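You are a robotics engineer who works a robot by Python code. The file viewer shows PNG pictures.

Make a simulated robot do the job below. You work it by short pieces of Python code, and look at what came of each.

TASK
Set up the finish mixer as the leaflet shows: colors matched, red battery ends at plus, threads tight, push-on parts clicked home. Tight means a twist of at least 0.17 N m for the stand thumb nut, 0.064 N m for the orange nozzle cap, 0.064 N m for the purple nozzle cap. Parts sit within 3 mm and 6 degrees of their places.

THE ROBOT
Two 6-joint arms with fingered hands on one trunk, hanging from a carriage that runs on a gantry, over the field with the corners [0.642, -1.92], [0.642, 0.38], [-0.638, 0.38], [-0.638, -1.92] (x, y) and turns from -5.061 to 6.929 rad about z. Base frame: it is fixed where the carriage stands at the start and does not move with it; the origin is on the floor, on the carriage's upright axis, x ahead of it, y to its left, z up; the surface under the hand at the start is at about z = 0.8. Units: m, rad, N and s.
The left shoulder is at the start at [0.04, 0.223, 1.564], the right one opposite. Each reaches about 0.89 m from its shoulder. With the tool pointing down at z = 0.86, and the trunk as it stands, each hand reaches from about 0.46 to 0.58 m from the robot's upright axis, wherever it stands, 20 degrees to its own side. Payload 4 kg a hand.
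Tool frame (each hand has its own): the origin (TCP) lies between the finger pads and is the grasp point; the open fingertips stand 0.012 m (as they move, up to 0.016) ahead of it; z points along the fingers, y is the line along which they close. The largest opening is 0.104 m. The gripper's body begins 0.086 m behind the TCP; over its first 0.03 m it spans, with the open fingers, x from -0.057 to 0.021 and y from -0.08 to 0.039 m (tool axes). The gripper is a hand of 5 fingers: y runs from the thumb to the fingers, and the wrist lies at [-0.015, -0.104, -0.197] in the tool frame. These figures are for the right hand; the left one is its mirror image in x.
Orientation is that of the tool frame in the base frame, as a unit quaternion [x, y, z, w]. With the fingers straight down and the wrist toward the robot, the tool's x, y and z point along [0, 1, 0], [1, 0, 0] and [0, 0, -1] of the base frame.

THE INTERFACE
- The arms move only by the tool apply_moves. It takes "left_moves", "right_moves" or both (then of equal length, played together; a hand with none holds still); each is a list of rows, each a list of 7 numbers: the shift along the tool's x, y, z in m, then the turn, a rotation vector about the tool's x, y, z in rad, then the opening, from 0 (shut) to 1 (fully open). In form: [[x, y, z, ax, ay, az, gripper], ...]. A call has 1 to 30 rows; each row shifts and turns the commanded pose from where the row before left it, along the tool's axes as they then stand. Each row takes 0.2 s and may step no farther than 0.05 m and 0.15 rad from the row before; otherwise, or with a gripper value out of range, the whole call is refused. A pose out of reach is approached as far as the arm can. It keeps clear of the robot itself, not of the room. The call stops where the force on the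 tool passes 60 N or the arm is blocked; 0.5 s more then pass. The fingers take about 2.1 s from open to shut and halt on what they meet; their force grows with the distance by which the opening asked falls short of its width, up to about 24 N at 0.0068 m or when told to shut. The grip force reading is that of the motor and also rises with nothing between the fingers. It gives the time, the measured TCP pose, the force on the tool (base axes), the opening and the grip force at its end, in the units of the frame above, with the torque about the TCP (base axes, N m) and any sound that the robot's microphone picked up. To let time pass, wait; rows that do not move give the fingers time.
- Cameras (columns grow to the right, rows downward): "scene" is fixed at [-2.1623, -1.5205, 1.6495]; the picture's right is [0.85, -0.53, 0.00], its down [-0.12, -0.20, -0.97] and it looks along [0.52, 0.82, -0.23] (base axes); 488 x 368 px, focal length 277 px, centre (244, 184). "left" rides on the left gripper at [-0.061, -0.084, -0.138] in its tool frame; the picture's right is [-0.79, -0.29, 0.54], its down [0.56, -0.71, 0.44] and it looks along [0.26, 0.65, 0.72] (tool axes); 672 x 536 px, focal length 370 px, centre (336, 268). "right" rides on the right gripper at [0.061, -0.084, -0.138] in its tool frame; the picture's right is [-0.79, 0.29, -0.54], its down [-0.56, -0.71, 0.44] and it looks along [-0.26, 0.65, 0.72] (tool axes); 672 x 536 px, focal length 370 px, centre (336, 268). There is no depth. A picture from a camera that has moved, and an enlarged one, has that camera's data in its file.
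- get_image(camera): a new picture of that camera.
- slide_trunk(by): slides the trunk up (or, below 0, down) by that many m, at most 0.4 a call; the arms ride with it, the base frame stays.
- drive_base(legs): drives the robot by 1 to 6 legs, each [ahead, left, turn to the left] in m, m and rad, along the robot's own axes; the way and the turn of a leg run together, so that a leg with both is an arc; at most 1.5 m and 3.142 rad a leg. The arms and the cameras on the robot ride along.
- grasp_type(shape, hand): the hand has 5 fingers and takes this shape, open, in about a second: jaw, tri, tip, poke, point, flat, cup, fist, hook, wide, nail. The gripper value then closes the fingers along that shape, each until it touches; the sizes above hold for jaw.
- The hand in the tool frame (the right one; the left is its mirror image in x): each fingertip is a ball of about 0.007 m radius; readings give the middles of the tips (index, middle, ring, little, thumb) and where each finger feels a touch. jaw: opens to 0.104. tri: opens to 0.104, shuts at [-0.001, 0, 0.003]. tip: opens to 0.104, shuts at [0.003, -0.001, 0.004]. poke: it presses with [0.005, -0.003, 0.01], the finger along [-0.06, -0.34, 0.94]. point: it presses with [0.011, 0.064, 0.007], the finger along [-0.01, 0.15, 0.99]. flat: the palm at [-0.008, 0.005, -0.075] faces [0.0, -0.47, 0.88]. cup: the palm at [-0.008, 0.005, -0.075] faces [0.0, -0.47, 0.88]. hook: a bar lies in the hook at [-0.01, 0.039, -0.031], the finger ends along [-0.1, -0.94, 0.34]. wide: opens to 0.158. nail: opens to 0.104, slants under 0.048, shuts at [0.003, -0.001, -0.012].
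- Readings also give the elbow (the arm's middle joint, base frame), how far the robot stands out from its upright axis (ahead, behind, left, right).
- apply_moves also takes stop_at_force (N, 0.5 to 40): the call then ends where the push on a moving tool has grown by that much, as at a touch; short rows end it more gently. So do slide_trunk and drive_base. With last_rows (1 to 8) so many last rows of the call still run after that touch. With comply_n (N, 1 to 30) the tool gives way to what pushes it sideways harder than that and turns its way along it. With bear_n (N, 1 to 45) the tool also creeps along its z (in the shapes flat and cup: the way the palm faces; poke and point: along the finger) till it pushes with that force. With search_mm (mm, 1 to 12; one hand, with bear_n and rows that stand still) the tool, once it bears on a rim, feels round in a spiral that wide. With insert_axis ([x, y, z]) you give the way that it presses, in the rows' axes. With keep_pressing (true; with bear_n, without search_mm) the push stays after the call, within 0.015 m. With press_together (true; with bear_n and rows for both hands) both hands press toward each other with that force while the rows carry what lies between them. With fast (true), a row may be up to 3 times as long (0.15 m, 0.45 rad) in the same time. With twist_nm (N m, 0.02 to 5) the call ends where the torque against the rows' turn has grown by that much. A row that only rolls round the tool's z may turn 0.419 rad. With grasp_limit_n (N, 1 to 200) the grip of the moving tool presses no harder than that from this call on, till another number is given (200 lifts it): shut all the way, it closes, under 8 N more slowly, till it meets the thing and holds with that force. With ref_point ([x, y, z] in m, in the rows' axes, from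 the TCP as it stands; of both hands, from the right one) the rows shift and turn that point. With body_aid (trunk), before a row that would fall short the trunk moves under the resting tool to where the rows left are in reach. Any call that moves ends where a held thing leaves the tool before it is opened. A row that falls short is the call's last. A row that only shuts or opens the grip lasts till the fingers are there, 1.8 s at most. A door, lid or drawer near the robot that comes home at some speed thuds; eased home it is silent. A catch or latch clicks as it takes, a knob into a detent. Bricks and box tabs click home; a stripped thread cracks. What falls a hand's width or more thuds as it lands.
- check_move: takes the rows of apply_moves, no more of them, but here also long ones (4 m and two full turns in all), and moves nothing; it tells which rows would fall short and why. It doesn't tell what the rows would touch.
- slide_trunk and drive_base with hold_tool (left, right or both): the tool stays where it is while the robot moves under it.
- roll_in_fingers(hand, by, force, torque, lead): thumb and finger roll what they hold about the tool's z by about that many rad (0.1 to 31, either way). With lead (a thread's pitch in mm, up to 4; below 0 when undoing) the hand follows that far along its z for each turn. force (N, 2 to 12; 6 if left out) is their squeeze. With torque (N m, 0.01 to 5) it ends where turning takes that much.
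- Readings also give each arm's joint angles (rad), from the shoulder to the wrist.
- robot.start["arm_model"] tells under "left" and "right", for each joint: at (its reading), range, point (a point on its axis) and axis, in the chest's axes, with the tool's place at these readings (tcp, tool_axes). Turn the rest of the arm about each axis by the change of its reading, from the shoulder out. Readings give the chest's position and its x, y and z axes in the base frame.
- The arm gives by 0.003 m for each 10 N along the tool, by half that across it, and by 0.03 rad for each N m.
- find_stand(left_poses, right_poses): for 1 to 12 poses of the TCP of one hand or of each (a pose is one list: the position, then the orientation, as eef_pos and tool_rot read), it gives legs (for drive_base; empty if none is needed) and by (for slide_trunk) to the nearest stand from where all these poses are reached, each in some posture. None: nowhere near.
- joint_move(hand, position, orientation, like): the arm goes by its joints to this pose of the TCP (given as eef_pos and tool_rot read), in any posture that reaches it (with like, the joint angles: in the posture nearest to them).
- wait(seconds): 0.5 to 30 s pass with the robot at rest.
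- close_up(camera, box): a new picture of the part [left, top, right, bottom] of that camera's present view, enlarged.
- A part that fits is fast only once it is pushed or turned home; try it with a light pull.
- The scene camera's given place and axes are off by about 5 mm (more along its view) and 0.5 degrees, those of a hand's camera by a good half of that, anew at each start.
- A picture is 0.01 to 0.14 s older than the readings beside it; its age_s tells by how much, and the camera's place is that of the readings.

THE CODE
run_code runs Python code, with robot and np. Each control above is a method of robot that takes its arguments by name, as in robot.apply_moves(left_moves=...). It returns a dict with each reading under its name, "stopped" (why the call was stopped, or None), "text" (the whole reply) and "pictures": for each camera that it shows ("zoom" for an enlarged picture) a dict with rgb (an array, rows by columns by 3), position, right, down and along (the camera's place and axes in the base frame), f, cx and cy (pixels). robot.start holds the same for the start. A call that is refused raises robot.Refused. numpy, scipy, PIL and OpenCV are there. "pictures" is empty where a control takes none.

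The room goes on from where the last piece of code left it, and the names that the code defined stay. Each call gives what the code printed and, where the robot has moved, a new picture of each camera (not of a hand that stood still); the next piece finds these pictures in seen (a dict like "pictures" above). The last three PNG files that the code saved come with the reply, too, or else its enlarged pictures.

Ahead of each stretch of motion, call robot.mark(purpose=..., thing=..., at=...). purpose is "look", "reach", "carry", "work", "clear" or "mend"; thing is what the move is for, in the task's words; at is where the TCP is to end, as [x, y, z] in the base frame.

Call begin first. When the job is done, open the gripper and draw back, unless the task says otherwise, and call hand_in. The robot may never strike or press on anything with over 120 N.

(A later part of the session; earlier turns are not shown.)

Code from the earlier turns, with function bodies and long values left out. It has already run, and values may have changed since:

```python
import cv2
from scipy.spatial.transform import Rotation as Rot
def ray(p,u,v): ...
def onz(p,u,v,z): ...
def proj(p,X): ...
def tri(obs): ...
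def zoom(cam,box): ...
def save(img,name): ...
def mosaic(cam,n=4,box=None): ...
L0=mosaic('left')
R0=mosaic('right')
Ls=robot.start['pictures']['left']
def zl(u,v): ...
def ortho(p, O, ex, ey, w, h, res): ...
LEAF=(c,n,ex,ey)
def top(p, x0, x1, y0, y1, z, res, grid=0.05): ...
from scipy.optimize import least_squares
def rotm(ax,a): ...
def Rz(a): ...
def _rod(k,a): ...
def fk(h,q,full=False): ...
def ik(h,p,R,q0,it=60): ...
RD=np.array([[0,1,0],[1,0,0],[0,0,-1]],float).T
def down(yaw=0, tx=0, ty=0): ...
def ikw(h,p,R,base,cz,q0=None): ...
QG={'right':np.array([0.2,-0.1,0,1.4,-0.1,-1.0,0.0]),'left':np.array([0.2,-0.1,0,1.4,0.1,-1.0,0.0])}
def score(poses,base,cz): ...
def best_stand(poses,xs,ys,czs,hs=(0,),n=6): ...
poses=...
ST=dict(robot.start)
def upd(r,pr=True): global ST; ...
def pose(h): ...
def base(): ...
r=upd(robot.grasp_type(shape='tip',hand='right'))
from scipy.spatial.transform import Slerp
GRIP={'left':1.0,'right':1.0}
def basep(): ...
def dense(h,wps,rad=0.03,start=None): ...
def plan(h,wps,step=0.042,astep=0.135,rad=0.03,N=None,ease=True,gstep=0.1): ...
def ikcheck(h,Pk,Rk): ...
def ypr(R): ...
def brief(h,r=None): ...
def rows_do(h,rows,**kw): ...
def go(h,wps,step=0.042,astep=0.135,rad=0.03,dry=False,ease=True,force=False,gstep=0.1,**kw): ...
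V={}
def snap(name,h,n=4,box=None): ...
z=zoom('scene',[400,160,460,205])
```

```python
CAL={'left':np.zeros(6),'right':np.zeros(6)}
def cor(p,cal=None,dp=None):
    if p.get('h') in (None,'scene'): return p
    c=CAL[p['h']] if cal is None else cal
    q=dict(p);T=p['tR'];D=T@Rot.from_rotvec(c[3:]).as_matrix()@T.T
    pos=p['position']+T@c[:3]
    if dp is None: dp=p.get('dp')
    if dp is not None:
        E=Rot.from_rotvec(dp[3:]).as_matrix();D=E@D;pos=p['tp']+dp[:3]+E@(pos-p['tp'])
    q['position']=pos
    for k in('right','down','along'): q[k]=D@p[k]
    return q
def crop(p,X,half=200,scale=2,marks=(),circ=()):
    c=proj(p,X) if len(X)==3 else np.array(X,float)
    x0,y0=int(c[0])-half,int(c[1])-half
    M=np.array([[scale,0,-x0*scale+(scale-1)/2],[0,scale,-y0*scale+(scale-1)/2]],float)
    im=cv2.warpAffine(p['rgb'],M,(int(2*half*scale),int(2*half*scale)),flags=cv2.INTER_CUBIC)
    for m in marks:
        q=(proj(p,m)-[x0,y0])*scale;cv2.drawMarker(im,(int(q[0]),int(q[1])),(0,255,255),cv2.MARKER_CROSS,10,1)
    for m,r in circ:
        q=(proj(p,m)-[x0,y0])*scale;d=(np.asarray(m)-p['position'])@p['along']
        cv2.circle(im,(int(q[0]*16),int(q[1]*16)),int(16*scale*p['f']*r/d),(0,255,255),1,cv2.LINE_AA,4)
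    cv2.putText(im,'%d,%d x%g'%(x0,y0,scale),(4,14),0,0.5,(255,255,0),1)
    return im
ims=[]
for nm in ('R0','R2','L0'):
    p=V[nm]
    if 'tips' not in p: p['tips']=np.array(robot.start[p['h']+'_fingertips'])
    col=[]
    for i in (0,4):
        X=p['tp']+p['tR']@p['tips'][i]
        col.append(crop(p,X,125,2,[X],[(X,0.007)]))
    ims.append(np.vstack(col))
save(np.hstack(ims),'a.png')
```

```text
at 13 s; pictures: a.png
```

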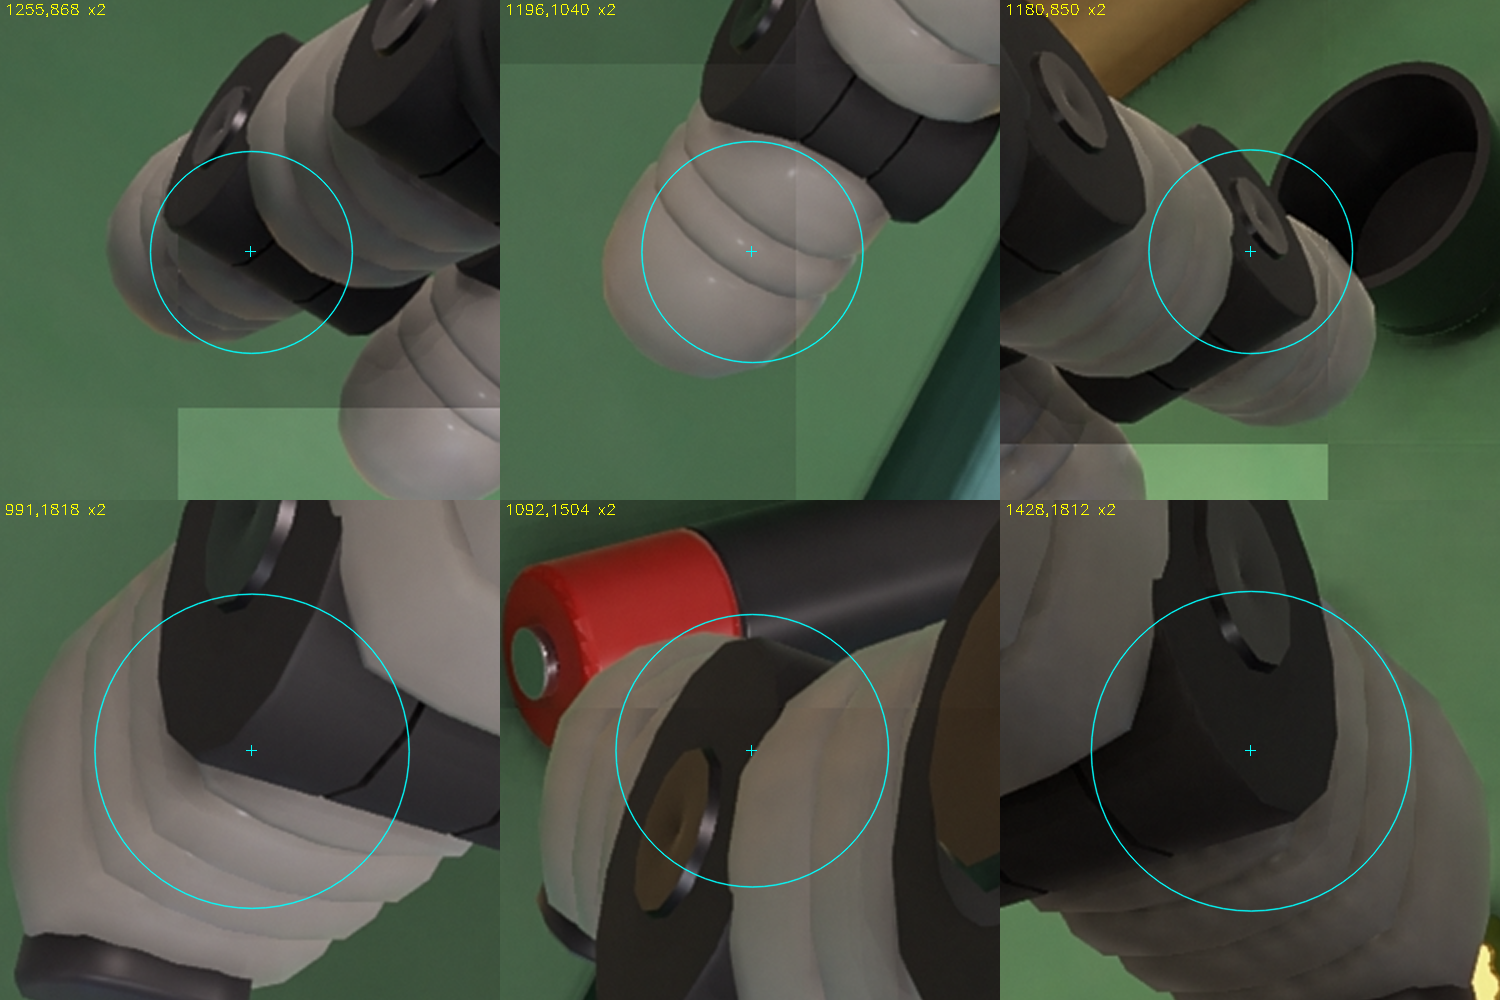

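```python
def handmask(p):
    n=p['n'];m=np.ones(p['rgb'].shape[:2],np.uint8)*255
    poly=np.array([[672,150],[440,150],[340,205],[300,290],[300,340],[265,390],[240,500],[270,536],[672,536]],float)
    if p['h']=='left': poly[:,0]=672-poly[:,0]
    cv2.fillPoly(m,[(poly*n).astype(np.int32)],0)
    m[p['rgb'].sum(2)==0]=0
    return cv2.erode(m,np.ones((15,15),np.uint8))
sift=cv2.SIFT_create(nfeatures=9000,contrastThreshold=0.012)
FE={}
def feats(nm,plane='table'):
    if (nm,plane) in FE: return FE[nm,plane]
    p=V[nm]
    if plane=='table':
        res=0.0003;c=p['position'];O=np.array([min(c[0]+0.45,0.96),c[1]+0.36,0.805]);ex_=np.array([0,-1.,0]);ey_=np.array([-1.,0,0]);w,hh=0.72,0.6
    else:
        c,n,ex_,ey_=LEAF;res=0.0003;O=c-ex_*0.3-ey_*0.24;w,hh=0.43,0.3
    g=cv2.cvtColor(p['rgb'],cv2.COLOR_RGB2GRAY)
    im=ortho(dict(p,rgb=g),O,ex_,ey_,w,hh,res);mk=ortho(dict(p,rgb=handmask(p)),O,ex_,ey_,w,hh,res)
    u,v=np.meshgrid(np.arange(im.shape[1])*res,np.arange(im.shape[0])*res)
    dep=(O-p['position'])@p['along']+u*(ex_@p['along'])+v*(ey_@p['along'])
    mk=((mk>250)&(dep>0.05)).astype(np.uint8)*255
    kp,de=sift.detectAndCompute(im,mk)
    if de is None: FE[nm,plane]=None;return None
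    uv=np.array([k.pt for k in kp]);X=O+uv[:,:1]*res*ex_+uv[:,1:]*res*ey_
    FE[nm,plane]=(X,proj(p,X),de,np.array([k.size for k in kp])*res,np.array([k.angle for k in kp]));return FE[nm,plane]
def rays(p,uv):
    d=p['along']+np.outer((uv[:,0]-p['cx'])/p['f'],p['right'])+np.outer((uv[:,1]-p['cy'])/p['f'],p['down'])
    return d/np.linalg.norm(d,axis=1)[:,None]
def tri2(p,a,q,b):
    d1,d2=rays(p,a),rays(q,b);w=q['position']-p['position'];n=np.cross(d1,d2);nn=np.linalg.norm(n,axis=1)
    t1=(np.cross(w,d2)*n).sum(1)/nn**2;t2=(np.cross(w,d1)*n).sum(1)/nn**2
    return 0.5*(p['position']+d1*t1[:,None]+q['position']+d2*t2[:,None]),(n@w)/nn
MT={}
def match(a,b,plane='table',gate=0.012):
    A,B=feats(a,plane),feats(b,plane)
    if A is None or B is None or len(A[0])<5 or len(B[0])<5: return 0
    mm=cv2.BFMatcher().knnMatch(A[2],B[2],k=2)
    g=[(m.queryIdx,m.trainIdx) for m,n in mm if m.distance<0.72*n.distance]
    if not g: return 0
    g=np.array(g);i,j=g.T
    da=(A[4][i]-B[4][j]+180)%360-180
    k=(np.linalg.norm(A[0][i]-B[0][j],axis=1)<gate)&(np.abs(da)<12)&(A[3][i]<0.008)&(np.abs(np.log(A[3][i]/B[3][j]))<0.25)
    i,j=i[k],j[k]
    if len(i)<4: return 0
    MT[a,b,plane]=(A[1][i],B[1][j]);return len(i)
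for a,b in [('R0','R2'),('R1','R2'),('L0','R0'),('L0','R1'),('L0','L1')]:
    for pl in('table','leaf'):
        n=match(a,b,pl)
        if n:
            X,e=tri2(V[a],MT[a,b,pl][0],V[b],MT[a,b,pl][1]);print(a,b,pl,n,'e mm',np.median(e)*1e3,np.std(e)*1e3,'z',np.percentile(X[:,2],[10,30,50,70,90]))
```

```text
L0 R0 leaf 411 e mm 2.3274957145349267 0.7677204203954847 z [0.8352 0.8495 0.8804 0.9011 0.9188]
L0 R1 leaf 403 e mm 2.470110681628088 0.27276697370182407 z [0.8364 0.8519 0.8812 0.907  0.9203]
at 13 s; pictures: none, as the robot has not moved
```

```python
TO=np.array([0.96,0.66,0.806]);TRES=0.00025;TV={}
def topv(nm):
    if nm in TV: return TV[nm]
    p=V[nm];ex_=np.array([0,-1.,0]);ey_=np.array([-1.,0,0]);w,hh=1.15,0.6
    g=cv2.cvtColor(p['rgb'],cv2.COLOR_RGB2GRAY);hm=handmask(p)
    n=p['n'];H,W=g.shape
    for k in range(1,n):
        hm[k*H//n-2:k*H//n+2]=0;hm[:,k*W//n-2:k*W//n+2]=0
    im=ortho(dict(p,rgb=g),TO,ex_,ey_,w,hh,TRES);mk=ortho(dict(p,rgb=hm),TO,ex_,ey_,w,hh,TRES)
    u,v=np.meshgrid(np.arange(im.shape[1])*TRES,np.arange(im.shape[0])*TRES)
    dep=(TO-p['position'])@p['along']+u*(ex_@p['along'])+v*(ey_@p['along'])
    mk=((mk>200)&(dep>0.05)).astype(np.uint8)
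    mk[(TO[0]-v>0.755)&(TO[1]-u<0.33)&(TO[1]-u>-0.11)]=0
    TV[nm]=(cv2.GaussianBlur(im,(0,0),1.0),mk);return TV[nm]
def pmatch(a,b,hw=14,sw=36,thr=0.95,show=None):
    A,ma=topv(a);B,mb=topv(b);ker=np.ones((2*hw+3,2*hw+3),np.uint8)
    ma=cv2.erode(ma,ker);mb=cv2.erode(mb,ker);m=ma&mb;m[:60]=0;m[-60:]=0;m[:,:60]=0;m[:,-60:]=0
    if m.sum()<100: return 0
    ev=cv2.cornerMinEigenVal(A,9,3);ev[m==0]=0
    mx=(ev==cv2.dilate(ev,np.ones((13,13))))&(ev>4e-5);ys,xs=np.nonzero(mx);o=[]
    for x,y in zip(xs,ys):
        T=A[y-hw:y+hw+1,x-hw:x+hw+1];S=B[y-hw-sw:y+hw+sw+1,x-hw-sw:x+hw+sw+1]
        C=cv2.matchTemplate(S,T,cv2.TM_CCOEFF_NORMED);j,i=np.unravel_index(C.argmax(),C.shape)
        if C[j,i]<thr or min(i,j)<3 or max(i,j)>2*sw-3: continue
        C2=C.copy();C2[max(0,j-5):j+6,max(0,i-5):i+6]=-1
        if 1-C2.max()<2.5*(1-C[j,i]): continue
        gx=(C[j,i+1]-C[j,i-1])/2;gy=(C[j+1,i]-C[j-1,i])/2
        Hh=np.array([[C[j,i+1]+C[j,i-1]-2*C[j,i],(C[j+1,i+1]+C[j-1,i-1]-C[j+1,i-1]-C[j-1,i+1])/4],[0,C[j+1,i]+C[j-1,i]-2*C[j,i]]]);Hh[1,0]=Hh[0,1]
        d=-np.linalg.solve(Hh,[gx,gy])
        if np.abs(d).max()>1.5: continue
        o.append((x,y,x+i-sw+d[0],y+j-sw+d[1]))
    if len(o)<3: return 0
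    o=np.array(o);f=lambda x,y:np.stack([TO[0]-y*TRES,TO[1]-x*TRES,np.full(len(x),TO[2])],1)
    MT[a,b,'table']=(proj(V[a],f(o[:,0],o[:,1])),proj(V[b],f(o[:,2],o[:,3])));return len(o)
for a,b in [('R0','R2'),('R1','R2'),('L0','L1')]:
    n=pmatch(a,b)
    if n:
        X,e=tri2(V[a],MT[a,b,'table'][0],V[b],MT[a,b,'table'][1]);print(a,b,n);print(np.c_[X,e*1e3])
```

```text
at 13 s; pictures: none, as the robot has not moved
```

```python
A,ma=topv('R0');B,mb=topv('R2')
print(A.shape,ma.sum(),mb.sum(),(ma&mb).sum())
sl=(slice(600,1500),slice(2900,4000))
save(np.vstack([A[sl]*ma[sl],B[sl]*mb[sl]]),'a.png')
ev=cv2.cornerMinEigenVal(A,9,3);print(np.percentile(ev[(ma&mb)>0],[50,90,99,99.9]))
```

```text
(2400, 4600) 1150047 1166668 385560
[0.     0.     0.0002 0.0009]
at 13 s; pictures: a.png
```

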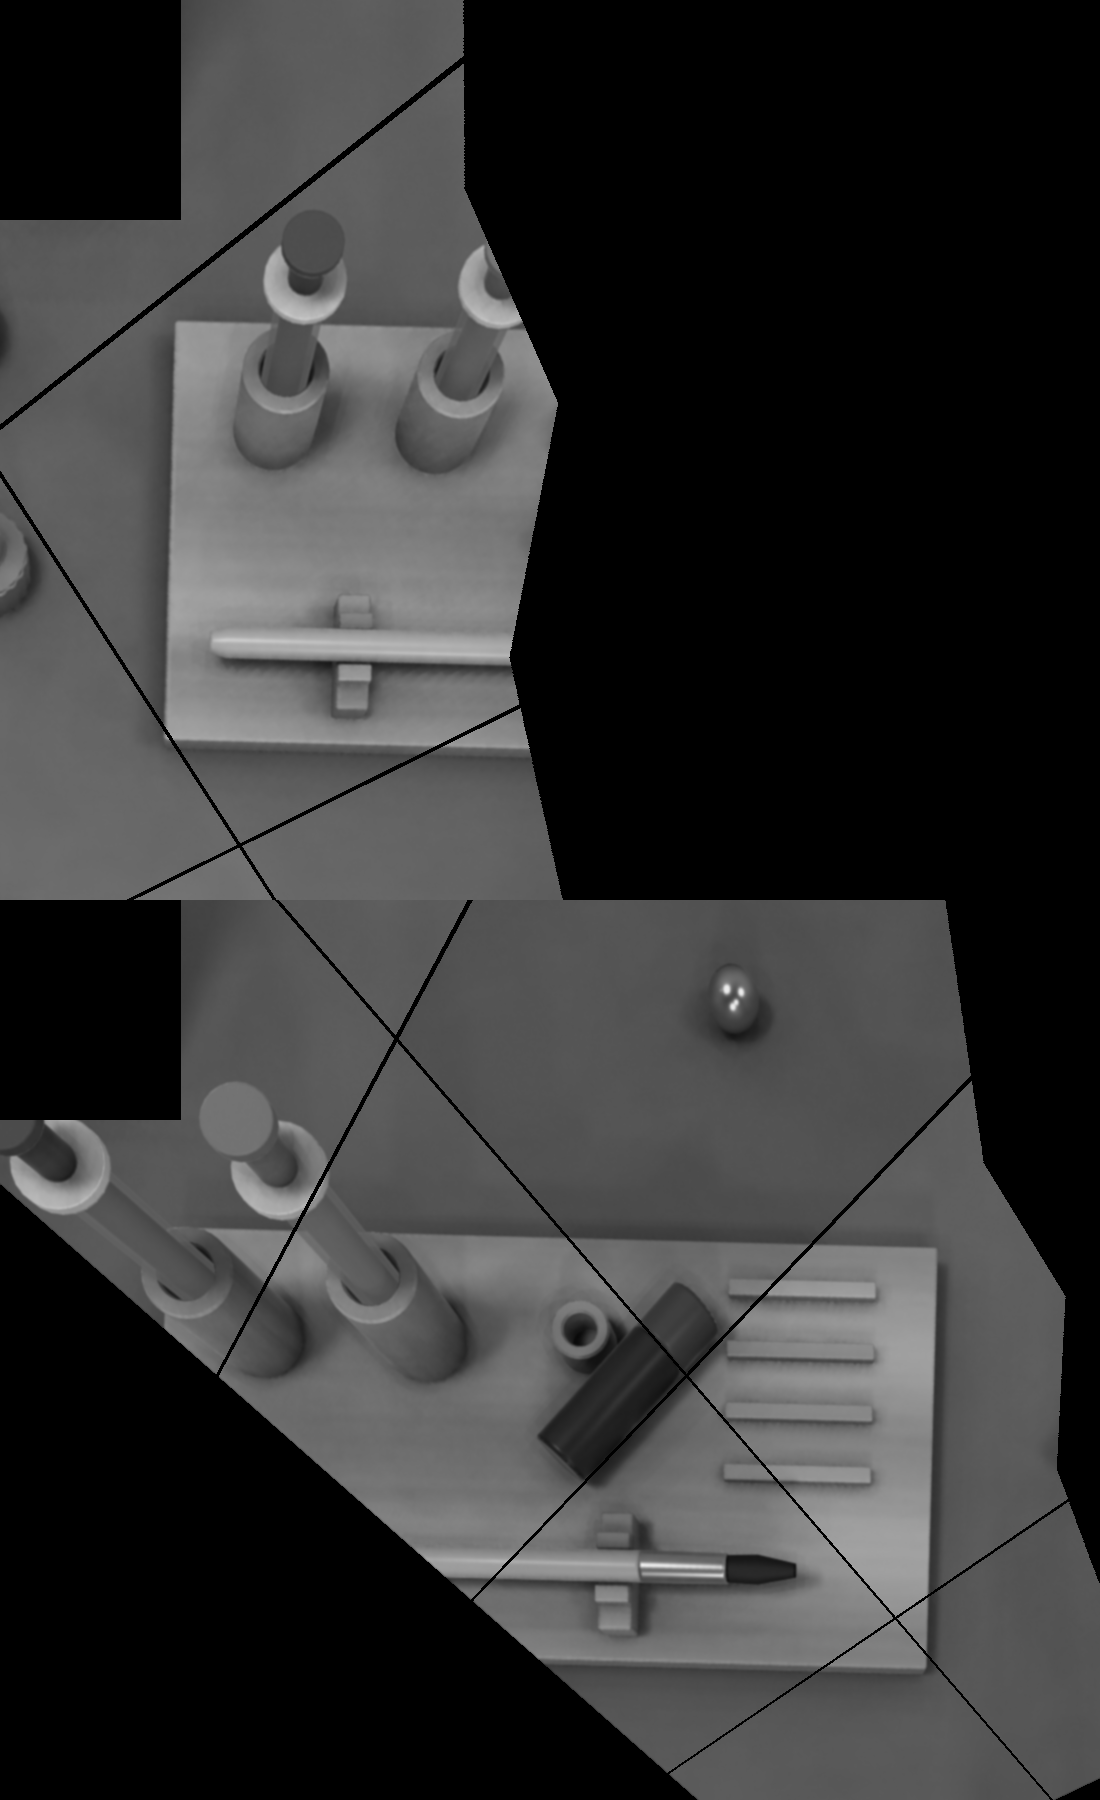

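```python
poses=[('right',[0.688,-0.355,0.81],down(50)),('right',[0.551,-0.008,0.82],down(0)),('right',[0.527,-0.008,0.88],down(0)),('right',[0.688,-0.226,0.82],down(49)),]
res=best_stand(poses,np.arange(0.14,0.36,0.03),np.arange(0.05,0.28,0.03),[1.375],hs=(-10,0,10,20,30),n=10)
```

```text
(np.float64(0.056), np.float64(0.29), np.float64(0.2), 1.375, 10, array([0.058, 0.108, 0.056, 0.068]))
(np.float64(0.055), np.float64(0.35), np.float64(0.23), 1.375, 0, array([0.058, 0.118, 0.055, 0.088]))
(np.float64(0.051), np.float64(0.26), np.float64(0.2), 1.375, 10, array([0.051, 0.118, 0.079, 0.078]))
(np.float64(0.051), np.float64(0.32), np.float64(0.23), 1.375, 10, array([0.051, 0.11 , 0.072, 0.054]))
(np.float64(0.051), np.float64(0.17), np.float64(0.14), 1.375, 20, array([0.051, 0.113, 0.076, 0.072]))
(np.float64(0.05), np.float64(0.32), np.float64(0.23), 1.375, 0, array([0.05 , 0.12 , 0.067, 0.093]))
(np.float64(0.05), np.float64(0.14), np.float64(0.08), 1.375, 30, array([0.06 , 0.109, 0.064, 0.05 ]))
(np.float64(0.047), np.float64(0.2), np.float64(0.17), 1.375, 20, array([0.047, 0.112, 0.099, 0.06 ]))
(np.float64(0.047), np.float64(0.23), np.float64(0.17), 1.375, 20, array([0.054, 0.107, 0.083, 0.047]))
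(np.float64(0.043), np.float64(0.29), np.float64(0.23), 1.375, 10, array([0.043, 0.118, 0.079, 0.068]))
at 13 s; pictures: none, as the robot has not moved
```

```python
def drive_to(x,y,hd=None,hold=None,**kw):
    b,cz=basep();d=Rz(-b[2])@np.array([x-b[0],y-b[1],0]);t=0 if hd is None else np.radians(hd)-b[2]
    if abs(t)>0.02:
        # arc leg: body-frame displacement that ends at the wanted place
        M=np.array([[np.sin(t),-(1-np.cos(t))],[1-np.cos(t),np.sin(t)]])/t;d[:2]=np.linalg.solve(M,d[:2])
    else: t=0
    if hold: kw['hold_tool']=hold
    r=upd(robot.drive_base(legs=[[float(d[0]),float(d[1]),float(t)]],**kw),False)
    print('base',np.round(basep()[0],4),basep()[1],r['stopped'],'L',pose('left')[0],'R',pose('right')[0]);return r
robot.mark(purpose='reach',thing='first battery',at=[0.688,-0.355,0.85])
drive_to(0.214,0.08,hold='right')
go('right',[([0.687,-0.354,0.85],down(50),0.3)])
snap('R3','right');snap('L2','left')
save(top(V['R3'],0.62,0.80,-0.42,-0.19,0.807,0.0002,0.01),'a.png')
```

```text
base [ 0.2133  0.0805 -0.0008] 1.3737 None L [0.7272 0.4325 0.9263] R [ 0.6675 -0.324   0.8915]
right t 18.7 pos [ 0.6878 -0.355   0.8478] ypr [50.  0.  0.] F [0.2, -0.3, 0.1] T [0.01, -0.01, 0.0] gap 0.0329 gf 0.0
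  | right joints allow a turn about the tool's z of: [3.84, -1.047]
at 19 s; pictures: scene, right, left, a.png
```

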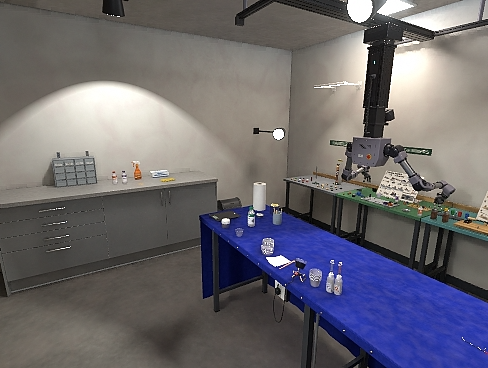

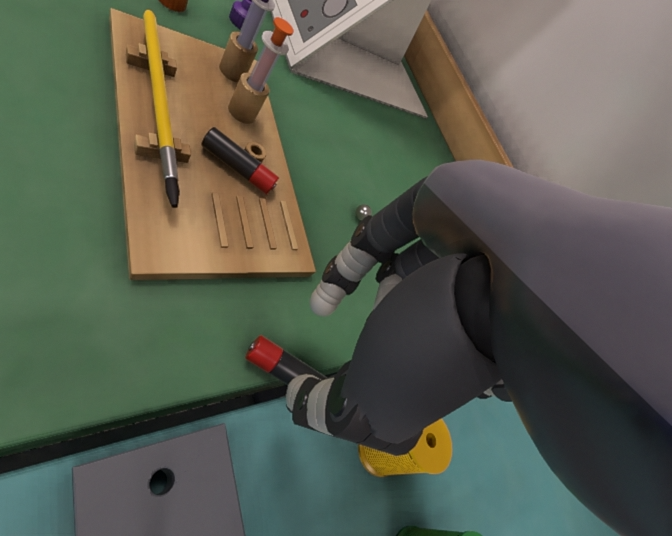

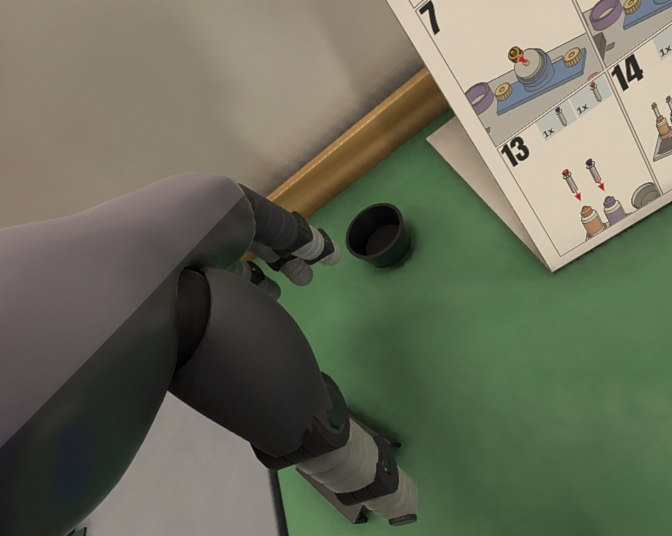

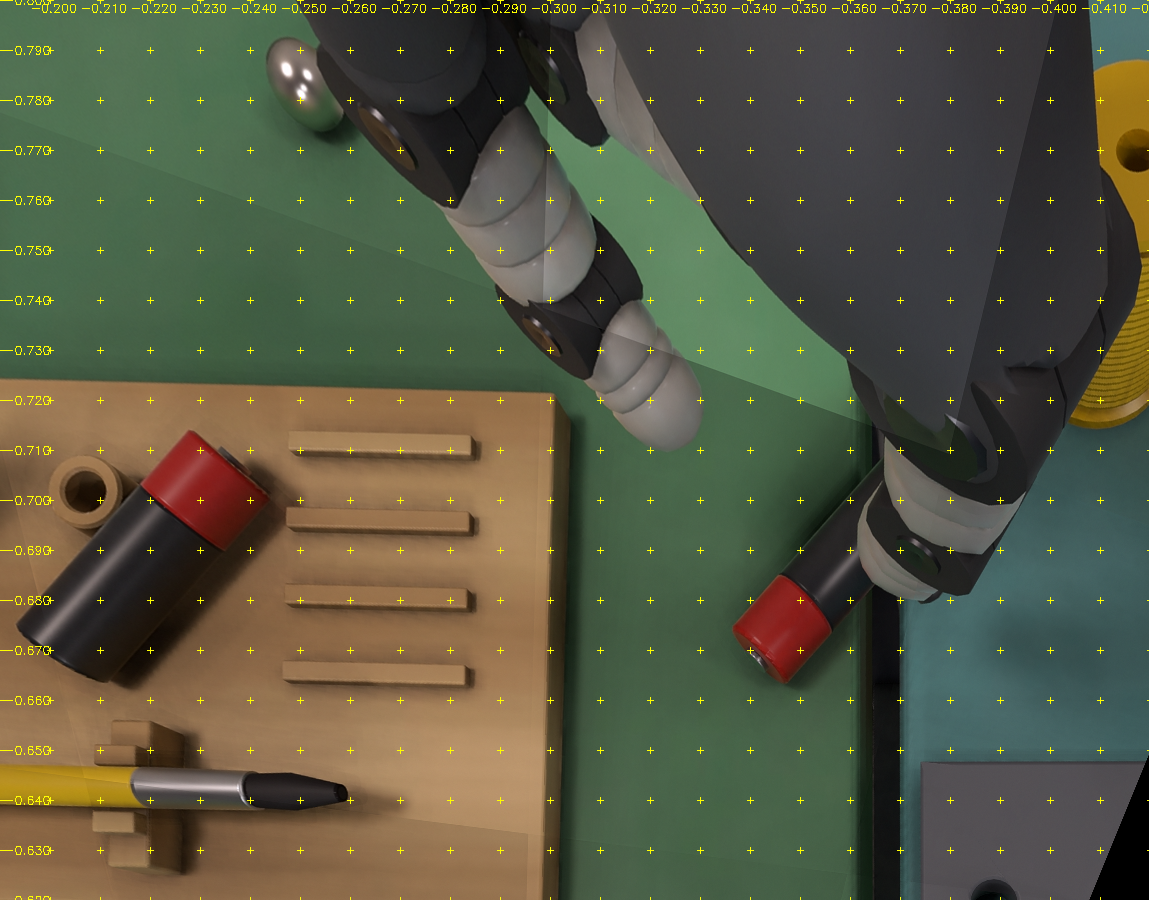

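```python
OBS={};LM={}
def patch(p,X,hw,res,n=None):
    if n is None: ex_=np.array([0,-1.,0]);ey_=np.array([-1.,0,0])
    else: ex_,ey_=n
    k=int(round(hw/res));O=np.asarray(X)-(ex_+ey_)*k*res
    return ortho(p,O,ex_,ey_,(2*k+1.5)*res,(2*k+1.5)*res,res),ex_,ey_
def nccm(name,X,views,hw=0.004,sw=0.004,res=0.0001,thr=0.8,n=None):
    X=np.array(X,float);ref=views[0];g=lambda im:cv2.GaussianBlur(cv2.cvtColor(im,cv2.COLOR_RGB2GRAY),(0,0),1.2)
    T,ex_,ey_=patch(cor(V[ref]),X,hw,res,n);ims=[T];OBS.setdefault(name,{})[ref]=proj(cor(V[ref]),X);LM[name]=X;sc=[]
    for v in views[1:]:
        S,_,_=patch(cor(V[v]),X,hw+sw,res,n);C=cv2.matchTemplate(g(S),g(T),cv2.TM_CCOEFF_NORMED);j,i=np.unravel_index(C.argmax(),C.shape)
        k=(C.shape[0]-1)/2;Y=X+ex_*(i-k)*res+ey_*(j-k)*res;sc.append((v,round(float(C.max()),2),round((i-k)*res*1e3,1),round((j-k)*res*1e3,1)))
        if C.max()>thr: OBS[name][v]=proj(cor(V[v]),Y)
        ims.append(S[j:j+T.shape[0],i:i+T.shape[1]])
    print(name,sc);return np.hstack(ims)
def sheet(ims,name,W=1500,scale=1.5):
    ims=[cv2.resize(i,None,fx=scale,fy=scale,interpolation=cv2.INTER_CUBIC) if scale!=1 else i for i in ims]
    x=y=hh=0;pl=[]
    for i in ims:
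        if x+i.shape[1]>W and x>0: x=0;y+=hh+6;hh=0
        pl.append((x,y));x+=i.shape[1]+10;hh=max(hh,i.shape[0])
    out=np.zeros((y+hh,max(p[0]+i.shape[1] for p,i in zip(pl,ims)),3),np.uint8)
    for (x,y),i in zip(pl,ims): out[y:y+i.shape[0],x:x+i.shape[1]]=i
    save(out,name)
def fitc(p,X,r,n=(0,0,1),tol=0.002,a0=0,a1=360,sign=0,res=0.00005,fixr=False,it=3,draw=True):
    X=np.array(X,float);n=np.array(n,float);n/=np.linalg.norm(n)
    e1=np.array([1.,0,0])-n*n[0];e1/=np.linalg.norm(e1);e2=np.cross(n,e1)
    img=cv2.GaussianBlur(p['rgb'],(0,0),1.0).astype(np.float32);an=np.radians(np.linspace(a0,a1,120,endpoint=False));D=np.outer(np.cos(an),e1)+np.outer(np.sin(an),e2)
    for k in range(it):
        rr=r+np.arange(-tol,tol,res);Pp=X+D[:,None]*rr[None,:,None];q=(proj(p,Pp)-0.5).astype(np.float32)
        S=cv2.remap(img,q[...,0],q[...,1],cv2.INTER_LINEAR);G=np.gradient(cv2.GaussianBlur(S,(0,0),sigmaX=1.5,sigmaY=0.5),axis=1)
        G=np.linalg.norm(G,axis=2) if sign==0 else sign*G.sum(2)
        rb=rr[G.argmax(1)];xy=np.c_[rb*np.cos(an),rb*np.sin(an)]
        f=lambda v:np.hypot(xy[:,0]-v[0],xy[:,1]-v[1])-(r if fixr else v[2])
        s=least_squares(f,[0,0,r],loss='cauchy',f_scale=0.00012);X=X+s.x[0]*e1+s.x[1]*e2
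        if not fixr: r=s.x[2]
        tol=max(tol/2,0.0004)
    inl=float((np.abs(s.fun)<0.00015).mean());im=None
    if draw:
        rs=r*1.5/90;im,_,_=patch(p,X,r*1.5,rs,(-e2,-e1));im=im.copy()
        for a in an[::3]: cv2.circle(im,(int(round(90-60*np.sin(a))),int(round(90-60*np.cos(a)))),1,(0,255,255),-1)
    return X,r,inl,im
RAD={}
def circ(name,view,X,r,**kw):
    p=cor(V[view]);Y,rr,inl,im=fitc(p,X,r,**kw)
    OBS.setdefault(name,{})[view]=proj(p,Y);LM.setdefault(name,Y)
    print(name,view,Y,'r %.5f inl %.2f'%(rr,inl));cv2.putText(im,name+' '+view,(2,12),0,0.4,(255,255,0),1);return im
def ba(fix=(),pr=True,extra=None):
    names=[k for k in OBS if len(OBS[k])>=2];views=sorted({v for k in names for v in OBS[k]}|{v for k in MT for v in k[:2]})
    def un(x):
        cal={'left':x[:6],'right':x[6:12]};dp={v:x[12+6*i:18+6*i] for i,v in enumerate(views)}
        return cal,dp,{v:cor(V[v],cal[V[v]['h']],dp[v]) for v in views}
    def trin(cs,k):
        A=np.zeros((3,3));b=np.zeros(3);ms=[]
        for v,uv in OBS[k].items():
            d=ray(cs[v],*uv);M=np.eye(3)-np.outer(d,d);A+=M;b+=M@cs[v]['position'];ms.append((M,cs[v]['position']))
        X=np.linalg.solve(A,b);return X,np.array([M@(X-c) for M,c in ms])
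    def f(x):
        cal,dp,cs=un(x);out=[x[:12]/np.tile([0.002]*3+[0.004]*3,2),x[12:]/np.tile([0.0003]*3+[0.0008]*3,len(views))]
        Xs={}
        for k in names:
            Xs[k],e=trin(cs,k);e=e.ravel()/0.00015;out.append(np.sign(e)*np.sqrt(4*np.log1p(e*e/4)))
        for (a,b,pl),(A,B) in MT.items():
            st=max(1,len(A)//40);X,e=tri2(cs[a],A[::st],cs[b],B[::st]);e=e/0.0003;out.append(np.sign(e)*np.sqrt(np.log1p(e*e)))
        if extra: out.append(np.array(extra(Xs,cs)))
        return np.concatenate(out)
    x0=np.r_[CAL['left'],CAL['right'],np.concatenate([V[v].get('dp',np.zeros(6)) for v in views])]
    s=least_squares(f,x0,x_scale=0.001);cal,dp,cs=un(s.x);sd=np.sqrt(np.diag(np.linalg.inv(s.jac.T@s.jac)))
    for h in cal: CAL[h]=cal[h].copy()
    for v in views: V[v]['dp']=dp[v].copy()
    print('cost',s.cost,'\nleft',CAL['left']*1e3,'sd',sd[:6]*1e3,'\nright',CAL['right']*1e3,'sd',sd[6:12]*1e3)
    for k in names:
        X,e=trin(cs,k);LM[k]=X
        if pr: print(k,X,(np.linalg.norm(e,axis=1)*1e3).round(2))
    if pr:
        for v in views: print(v,(dp[v]*1e3).round(2))
ims=[]
for i,(x,y) in enumerate([(0.7115,-0.2845),(0.6955,-0.284),(0.6805,-0.2835),(0.665,-0.283),(0.7125,-0.2478),(0.666,-0.2468)]):
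    ims.append(nccm('rib%d'%i,[x,y,0.807],['R3','R2'],hw=0.003))
ims.append(nccm('trayFR',[0.7212,-0.3005,0.807],['R3','R2'],hw=0.003))
ims.append(nccm('trayNR',[0.617,-0.299,0.807],['R3','R2'],hw=0.003))
ims.append(nccm('trayNL',[0.6215,-0.107,0.807],['R0','R1','R3'],hw=0.003))
for a,b in [('R0','R3'),('R1','R3'),('R2','R3'),('R0','R2'),('L0','L2'),('L2','R0')]: print(a,b,match(a,b,'leaf'))
sheet(ims,'a.png',scale=2)
save(V['R3']['rgb'][0:1200,300:1900],'b.png')
save(V['R2']['rgb'][0:1200,0:1300],'c.png')
```

```text
rib0 [('R2', 0.82, np.float64(-0.4), np.float64(-0.9))]
rib1 [('R2', 0.77, np.float64(-0.7), np.float64(-0.8))]
rib2 [('R2', 0.8, np.float64(-0.6), np.float64(-0.8))]
rib3 [('R2', 0.84, np.float64(-0.5), np.float64(-0.8))]
rib4 [('R2', 0.87, np.float64(-0.4), np.float64(-0.7))]
rib5 [('R2', 0.88, np.float64(-0.5), np.float64(-0.8))]
trayFR [('R2', 0.98, np.float64(-1.6), np.float64(-1.0))]
trayNR [('R2', 0.83, np.float64(-2.0), np.float64(-0.7))]
trayNL [('R1', 0.92, np.float64(-0.7), np.float64(1.2)), ('R3', 0.7, np.float64(2.9), np.float64(3.1))]
R0 R3 8
R1 R3 0
R2 R3 0
R0 R2 0
L0 L2 156
L2 R0 0
at 19 s; pictures: a.png, b.png, c.png
```

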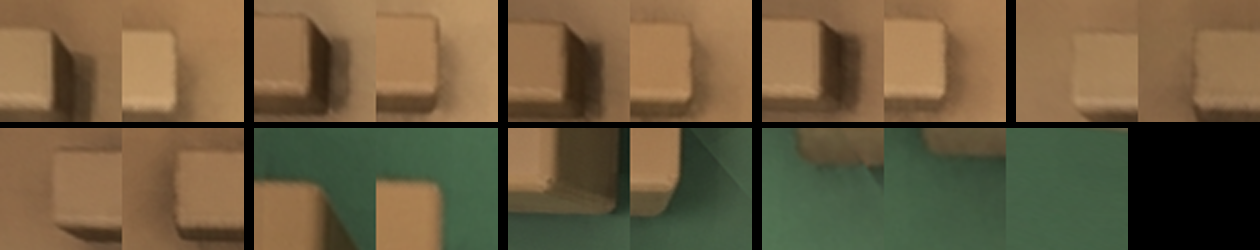

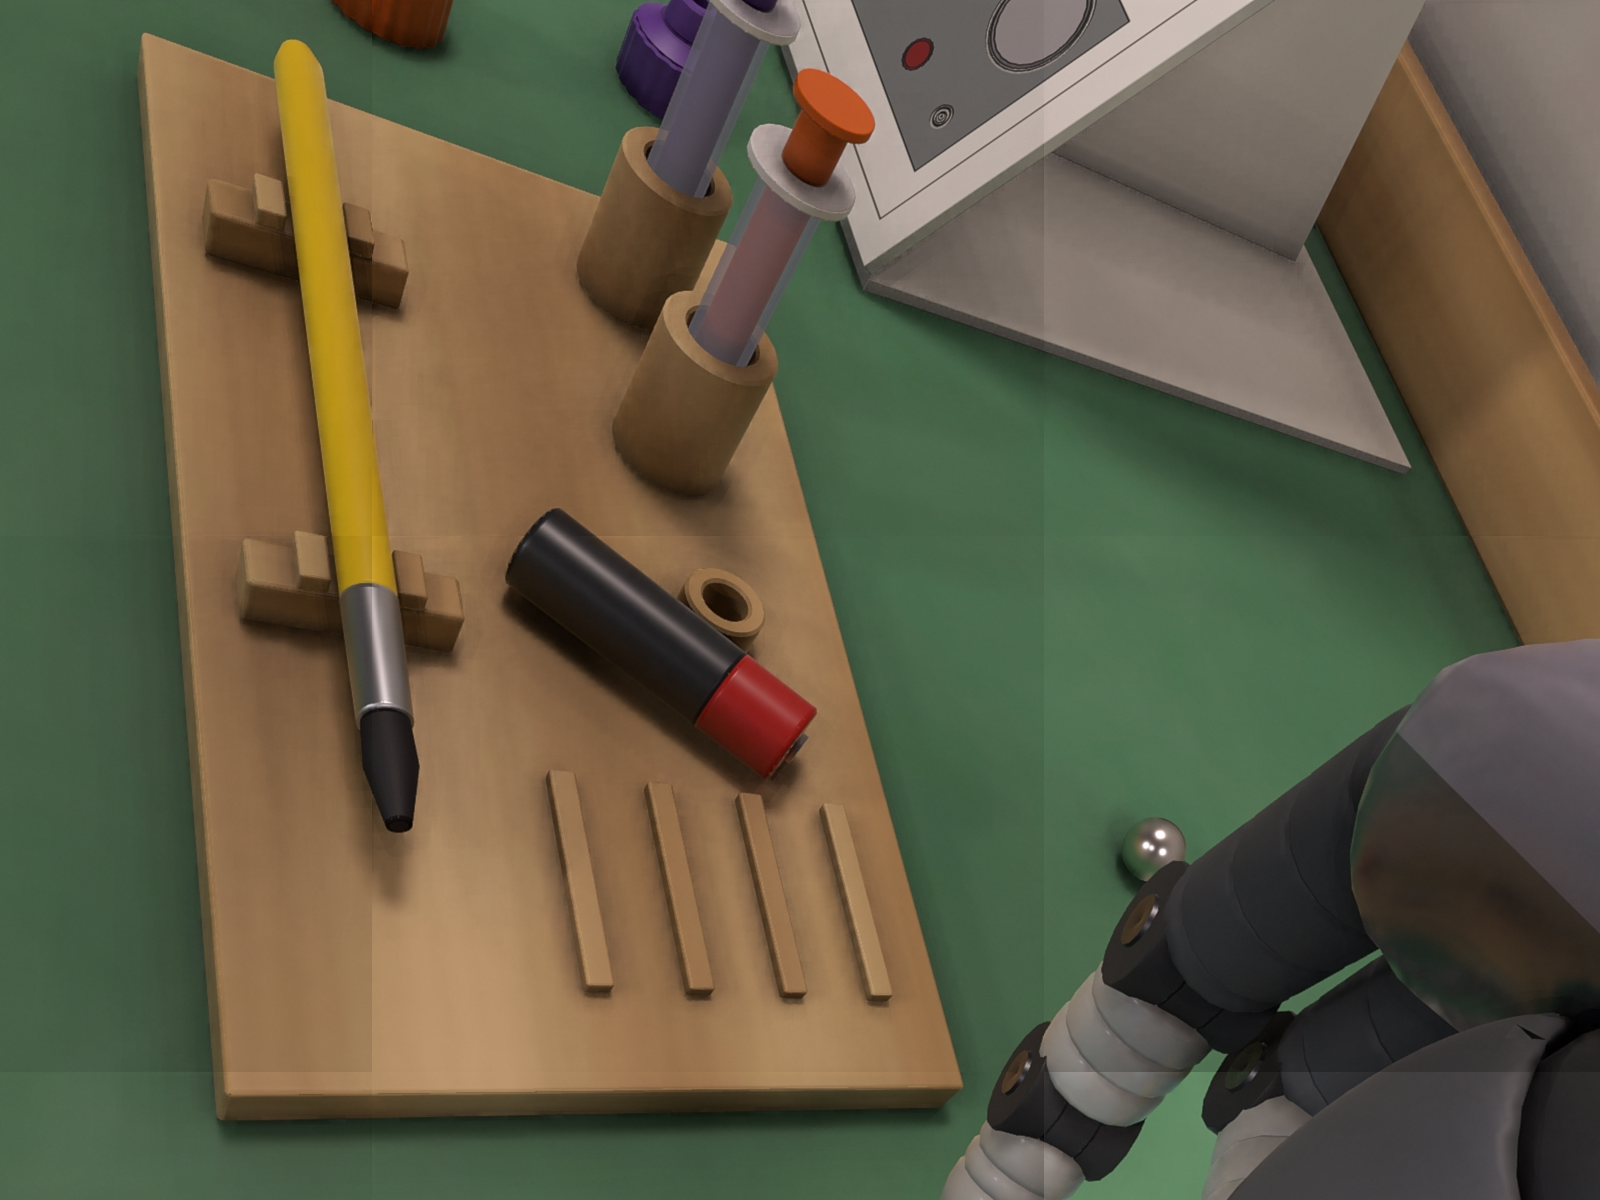

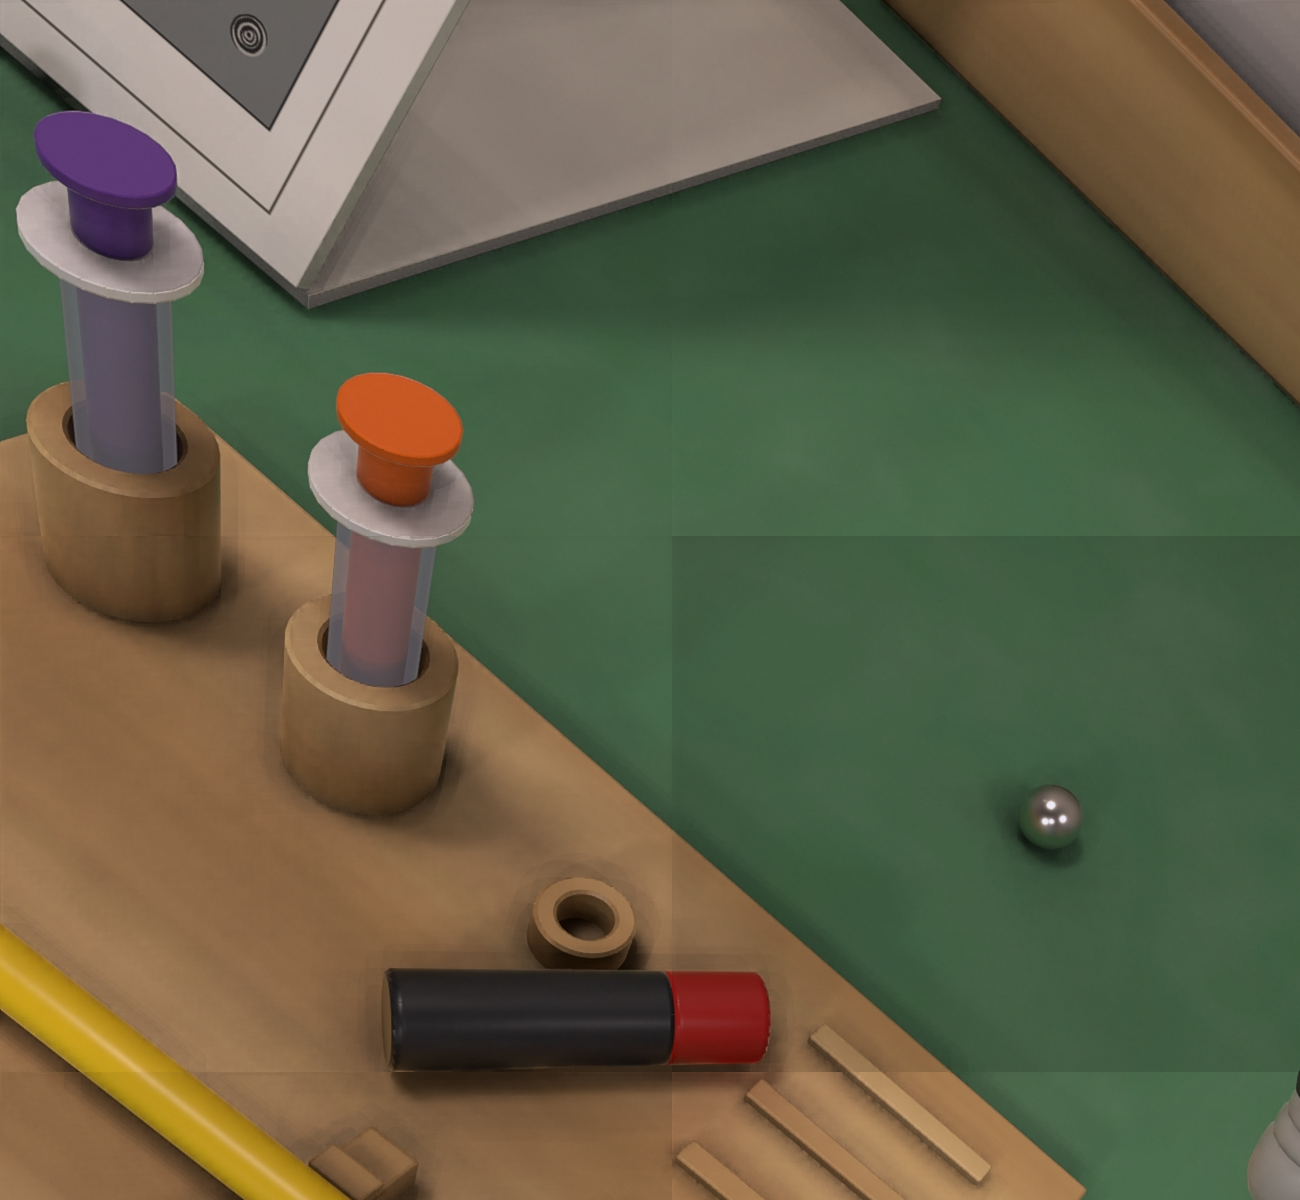

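```python
for k in ['rib0','rib1','rib2','rib3','rib4','rib5','trayNR','trayNL']: OBS.pop(k,None)
MT.pop(('R0','R3','leaf'),None)
def px(name,**kw):
    OBS.setdefault(name,{}).update({v:np.array(uv,float) for v,uv in kw.items()})
    X,e=tri([(cor(V[v]),*uv) for v,uv in OBS[name].items()]);LM[name]=X;print(name,X,np.round(np.array(e)*1e3,2));return X
def circpx(name,r,tol=0.0012,**kw):
    X,e=tri([(cor(V[v]),*uv) for v,uv in kw.items()]);LM[name]=X
    return np.hstack([circ(name,v,onz(cor(V[v]),*uv,X[2]),r,tol=tol) for v,uv in kw.items()])
ims=[]
c_,n_,ex_,ey_=LEAF
def onleaf(v,u,w):
    p=cor(V[v]);d=ray(p,u,w);return p['position']+d*((c_-p['position'])@n_)/(d@n_)
ims.append(nccm('lf_br',onleaf('R0',913,845),['R0','R1','R2','R3'],hw=0.004,sw=0.005,n=(ex_,ey_),thr=0.7))
ims.append(nccm('lf_c1',onleaf('R0',926,893),['R0','R1','R2','R3'],hw=0.003,sw=0.005,n=(ex_,ey_),thr=0.7))
ims.append(nccm('lf_c2',onleaf('R0',922,940),['R0','R1','R2','R3'],hw=0.003,sw=0.005,n=(ex_,ey_),thr=0.7))
ims.append(nccm('lf_red',onleaf('R0',843,797),['R0','R1','R3'],hw=0.005,sw=0.005,n=(ex_,ey_),thr=0.7))
ims.append(circpx('syrO',0.007,R0=(1211,1218),R2=(400,417),R3=(1134,103)))
ims.append(circpx('syrP',0.007,R0=(1060,1113),R2=(106,156)))
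ims.append(circpx('sock',0.004,tol=0.0008,R0=(1224,1392),R2=(585,915),R3=(1024,600)))
px('ball',R0=(1402,1218),R2=(1050.5,817),R3=(1453.5,849.5))
px('foot',R2=(941,100),R3=(1711,466))
px('trayNL',R0=(662,1449),R3=(443,34))
px('rib0n',R2=(821,1032),R3=(1131.5,804.5))
px('rib3n',R3=(861,771),R2=proj(V['R2'],[0.722-(695-250)*0.00025+0.055,0,0]) ) if 0 else None
ims.append(circ('jig','R2',[0.6205,-0.390,0.807],0.0045,tol=0.001));ims.append(circ('jig','R3',onz(V['R3'],162*4,481*4,0.807),0.0045,tol=0.0015))
sheet(ims,'a.png',scale=1.5)
ba()
```

```text
lf_br [('R1', 0.98, np.float64(-0.4), np.float64(0.3)), ('R2', 0.83, np.float64(-1.3), np.float64(1.0)), ('R3', 0.97, np.float64(0.0), np.float64(2.0))]
lf_c1 [('R1', 1.0, np.float64(-0.4), np.float64(0.4)), ('R2', 1.0, np.float64(-1.4), np.float64(1.1)), ('R3', 1.0, np.float64(-0.2), np.float64(2.1))]
lf_c2 [('R1', 1.0, np.float64(-0.4), np.float64(0.4)), ('R2', 0.99, np.float64(-1.5), np.float64(1.2)), ('R3', 0.99, np.float64(-0.3), np.float64(2.2))]
lf_red [('R1', 1.0, np.float64(-0.4), np.float64(0.3)), ('R3', 0.99, np.float64(0.1), np.float64(2.0))]
syrO R0 [ 0.7009 -0.1733  0.8758] r 0.00629 inl 0.88
syrO R2 [ 0.6995 -0.1716  0.8758] r 0.00634 inl 0.96
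syrO R3 [ 0.6982 -0.1734  0.8758] r 0.00624 inl 0.97
syrP R0 [ 0.7006 -0.1327  0.8775] r 0.00619 inl 0.87
syrP R2 [ 0.699  -0.1326  0.8775] r 0.00624 inl 0.93
sock R0 [ 0.6998 -0.2137  0.8144] r 0.00403 inl 1.00
sock R2 [ 0.6979 -0.2125  0.8144] r 0.00403 inl 1.00
sock R3 [ 0.697  -0.2142  0.8144] r 0.00396 inl 1.00
ball [ 0.7865 -0.2487  0.8047] [0.87 0.68 0.79]
foot [ 0.9589 -0.0944  0.8009] [0.02 0.02]
trayNL [ 0.6234 -0.1059  0.8061] [1.09 1.09]
rib0n [ 0.7122 -0.2478  0.8073] [0.59 0.59]
jig R2 [ 0.6203 -0.3902  0.807 ] r 0.00462 inl 1.00
jig R3 [ 0.6196 -0.3887  0.807 ] r 0.00466 inl 1.00
cost 26.693233672795216 
left [ 0.2944  1.7445 -1.0915 -3.9689 -0.9673  6.7259] sd [1.9179 1.2649 1.5328 1.6692 1.7923 1.652 ] 
right [-2.3634  1.141   1.093  -1.1589  1.2098  2.7494] sd [0.7752 0.8413 1.5329 1.7953 1.5223 1.9556]
trayFR [ 0.7234 -0.3013  0.807 ] [0.02 0.02]
lf_br [ 0.7782 -0.0749  0.8295] [0.03 0.06 0.05 0.02]
lf_c1 [ 0.7737 -0.0842  0.8217] [0.08 0.07 0.04 0.04]
lf_c2 [ 0.768  -0.0901  0.8116] [0.1  0.02 0.05 0.08]
lf_red [ 0.7781 -0.0544  0.8295] [0.04 0.07 0.04]
syrO [ 0.7007 -0.1752  0.8761] [0.07 0.04 0.03]
syrP [ 0.7016 -0.135   0.8763] [0.04 0.04]
sock [ 0.6996 -0.2153  0.8146] [0.21 0.15 0.07]
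ball [ 0.7867 -0.251   0.8055] [0.14 0.1  0.04]
foot [ 0.9551 -0.1009  0.804 ] [0.07 0.07]
trayNL [ 0.6252 -0.1077  0.8066] [0.09 0.09]
rib0n [ 0.7122 -0.2509  0.8101] [0.25 0.25]
jig [ 0.6207 -0.3887  0.8129] [0.11 0.11]
L0 [ 0.06 -0.11 -0.01  0.29 -0.1  -0.65]
L2 [-0.02  0.12  0.03 -0.35 -0.01  0.4 ]
R0 [-0.41  0.16  0.    0.71  0.25 -0.27]
R1 [ 0.07 -0.02 -0.19 -0.8   0.01  0.47]
R2 [ 0.35 -0.26 -0.23 -0.33 -0.01 -0.5 ]
R3 [-0.05  0.11  0.39  0.58  0.17  0.22]
at 19 s; pictures: a.png
```

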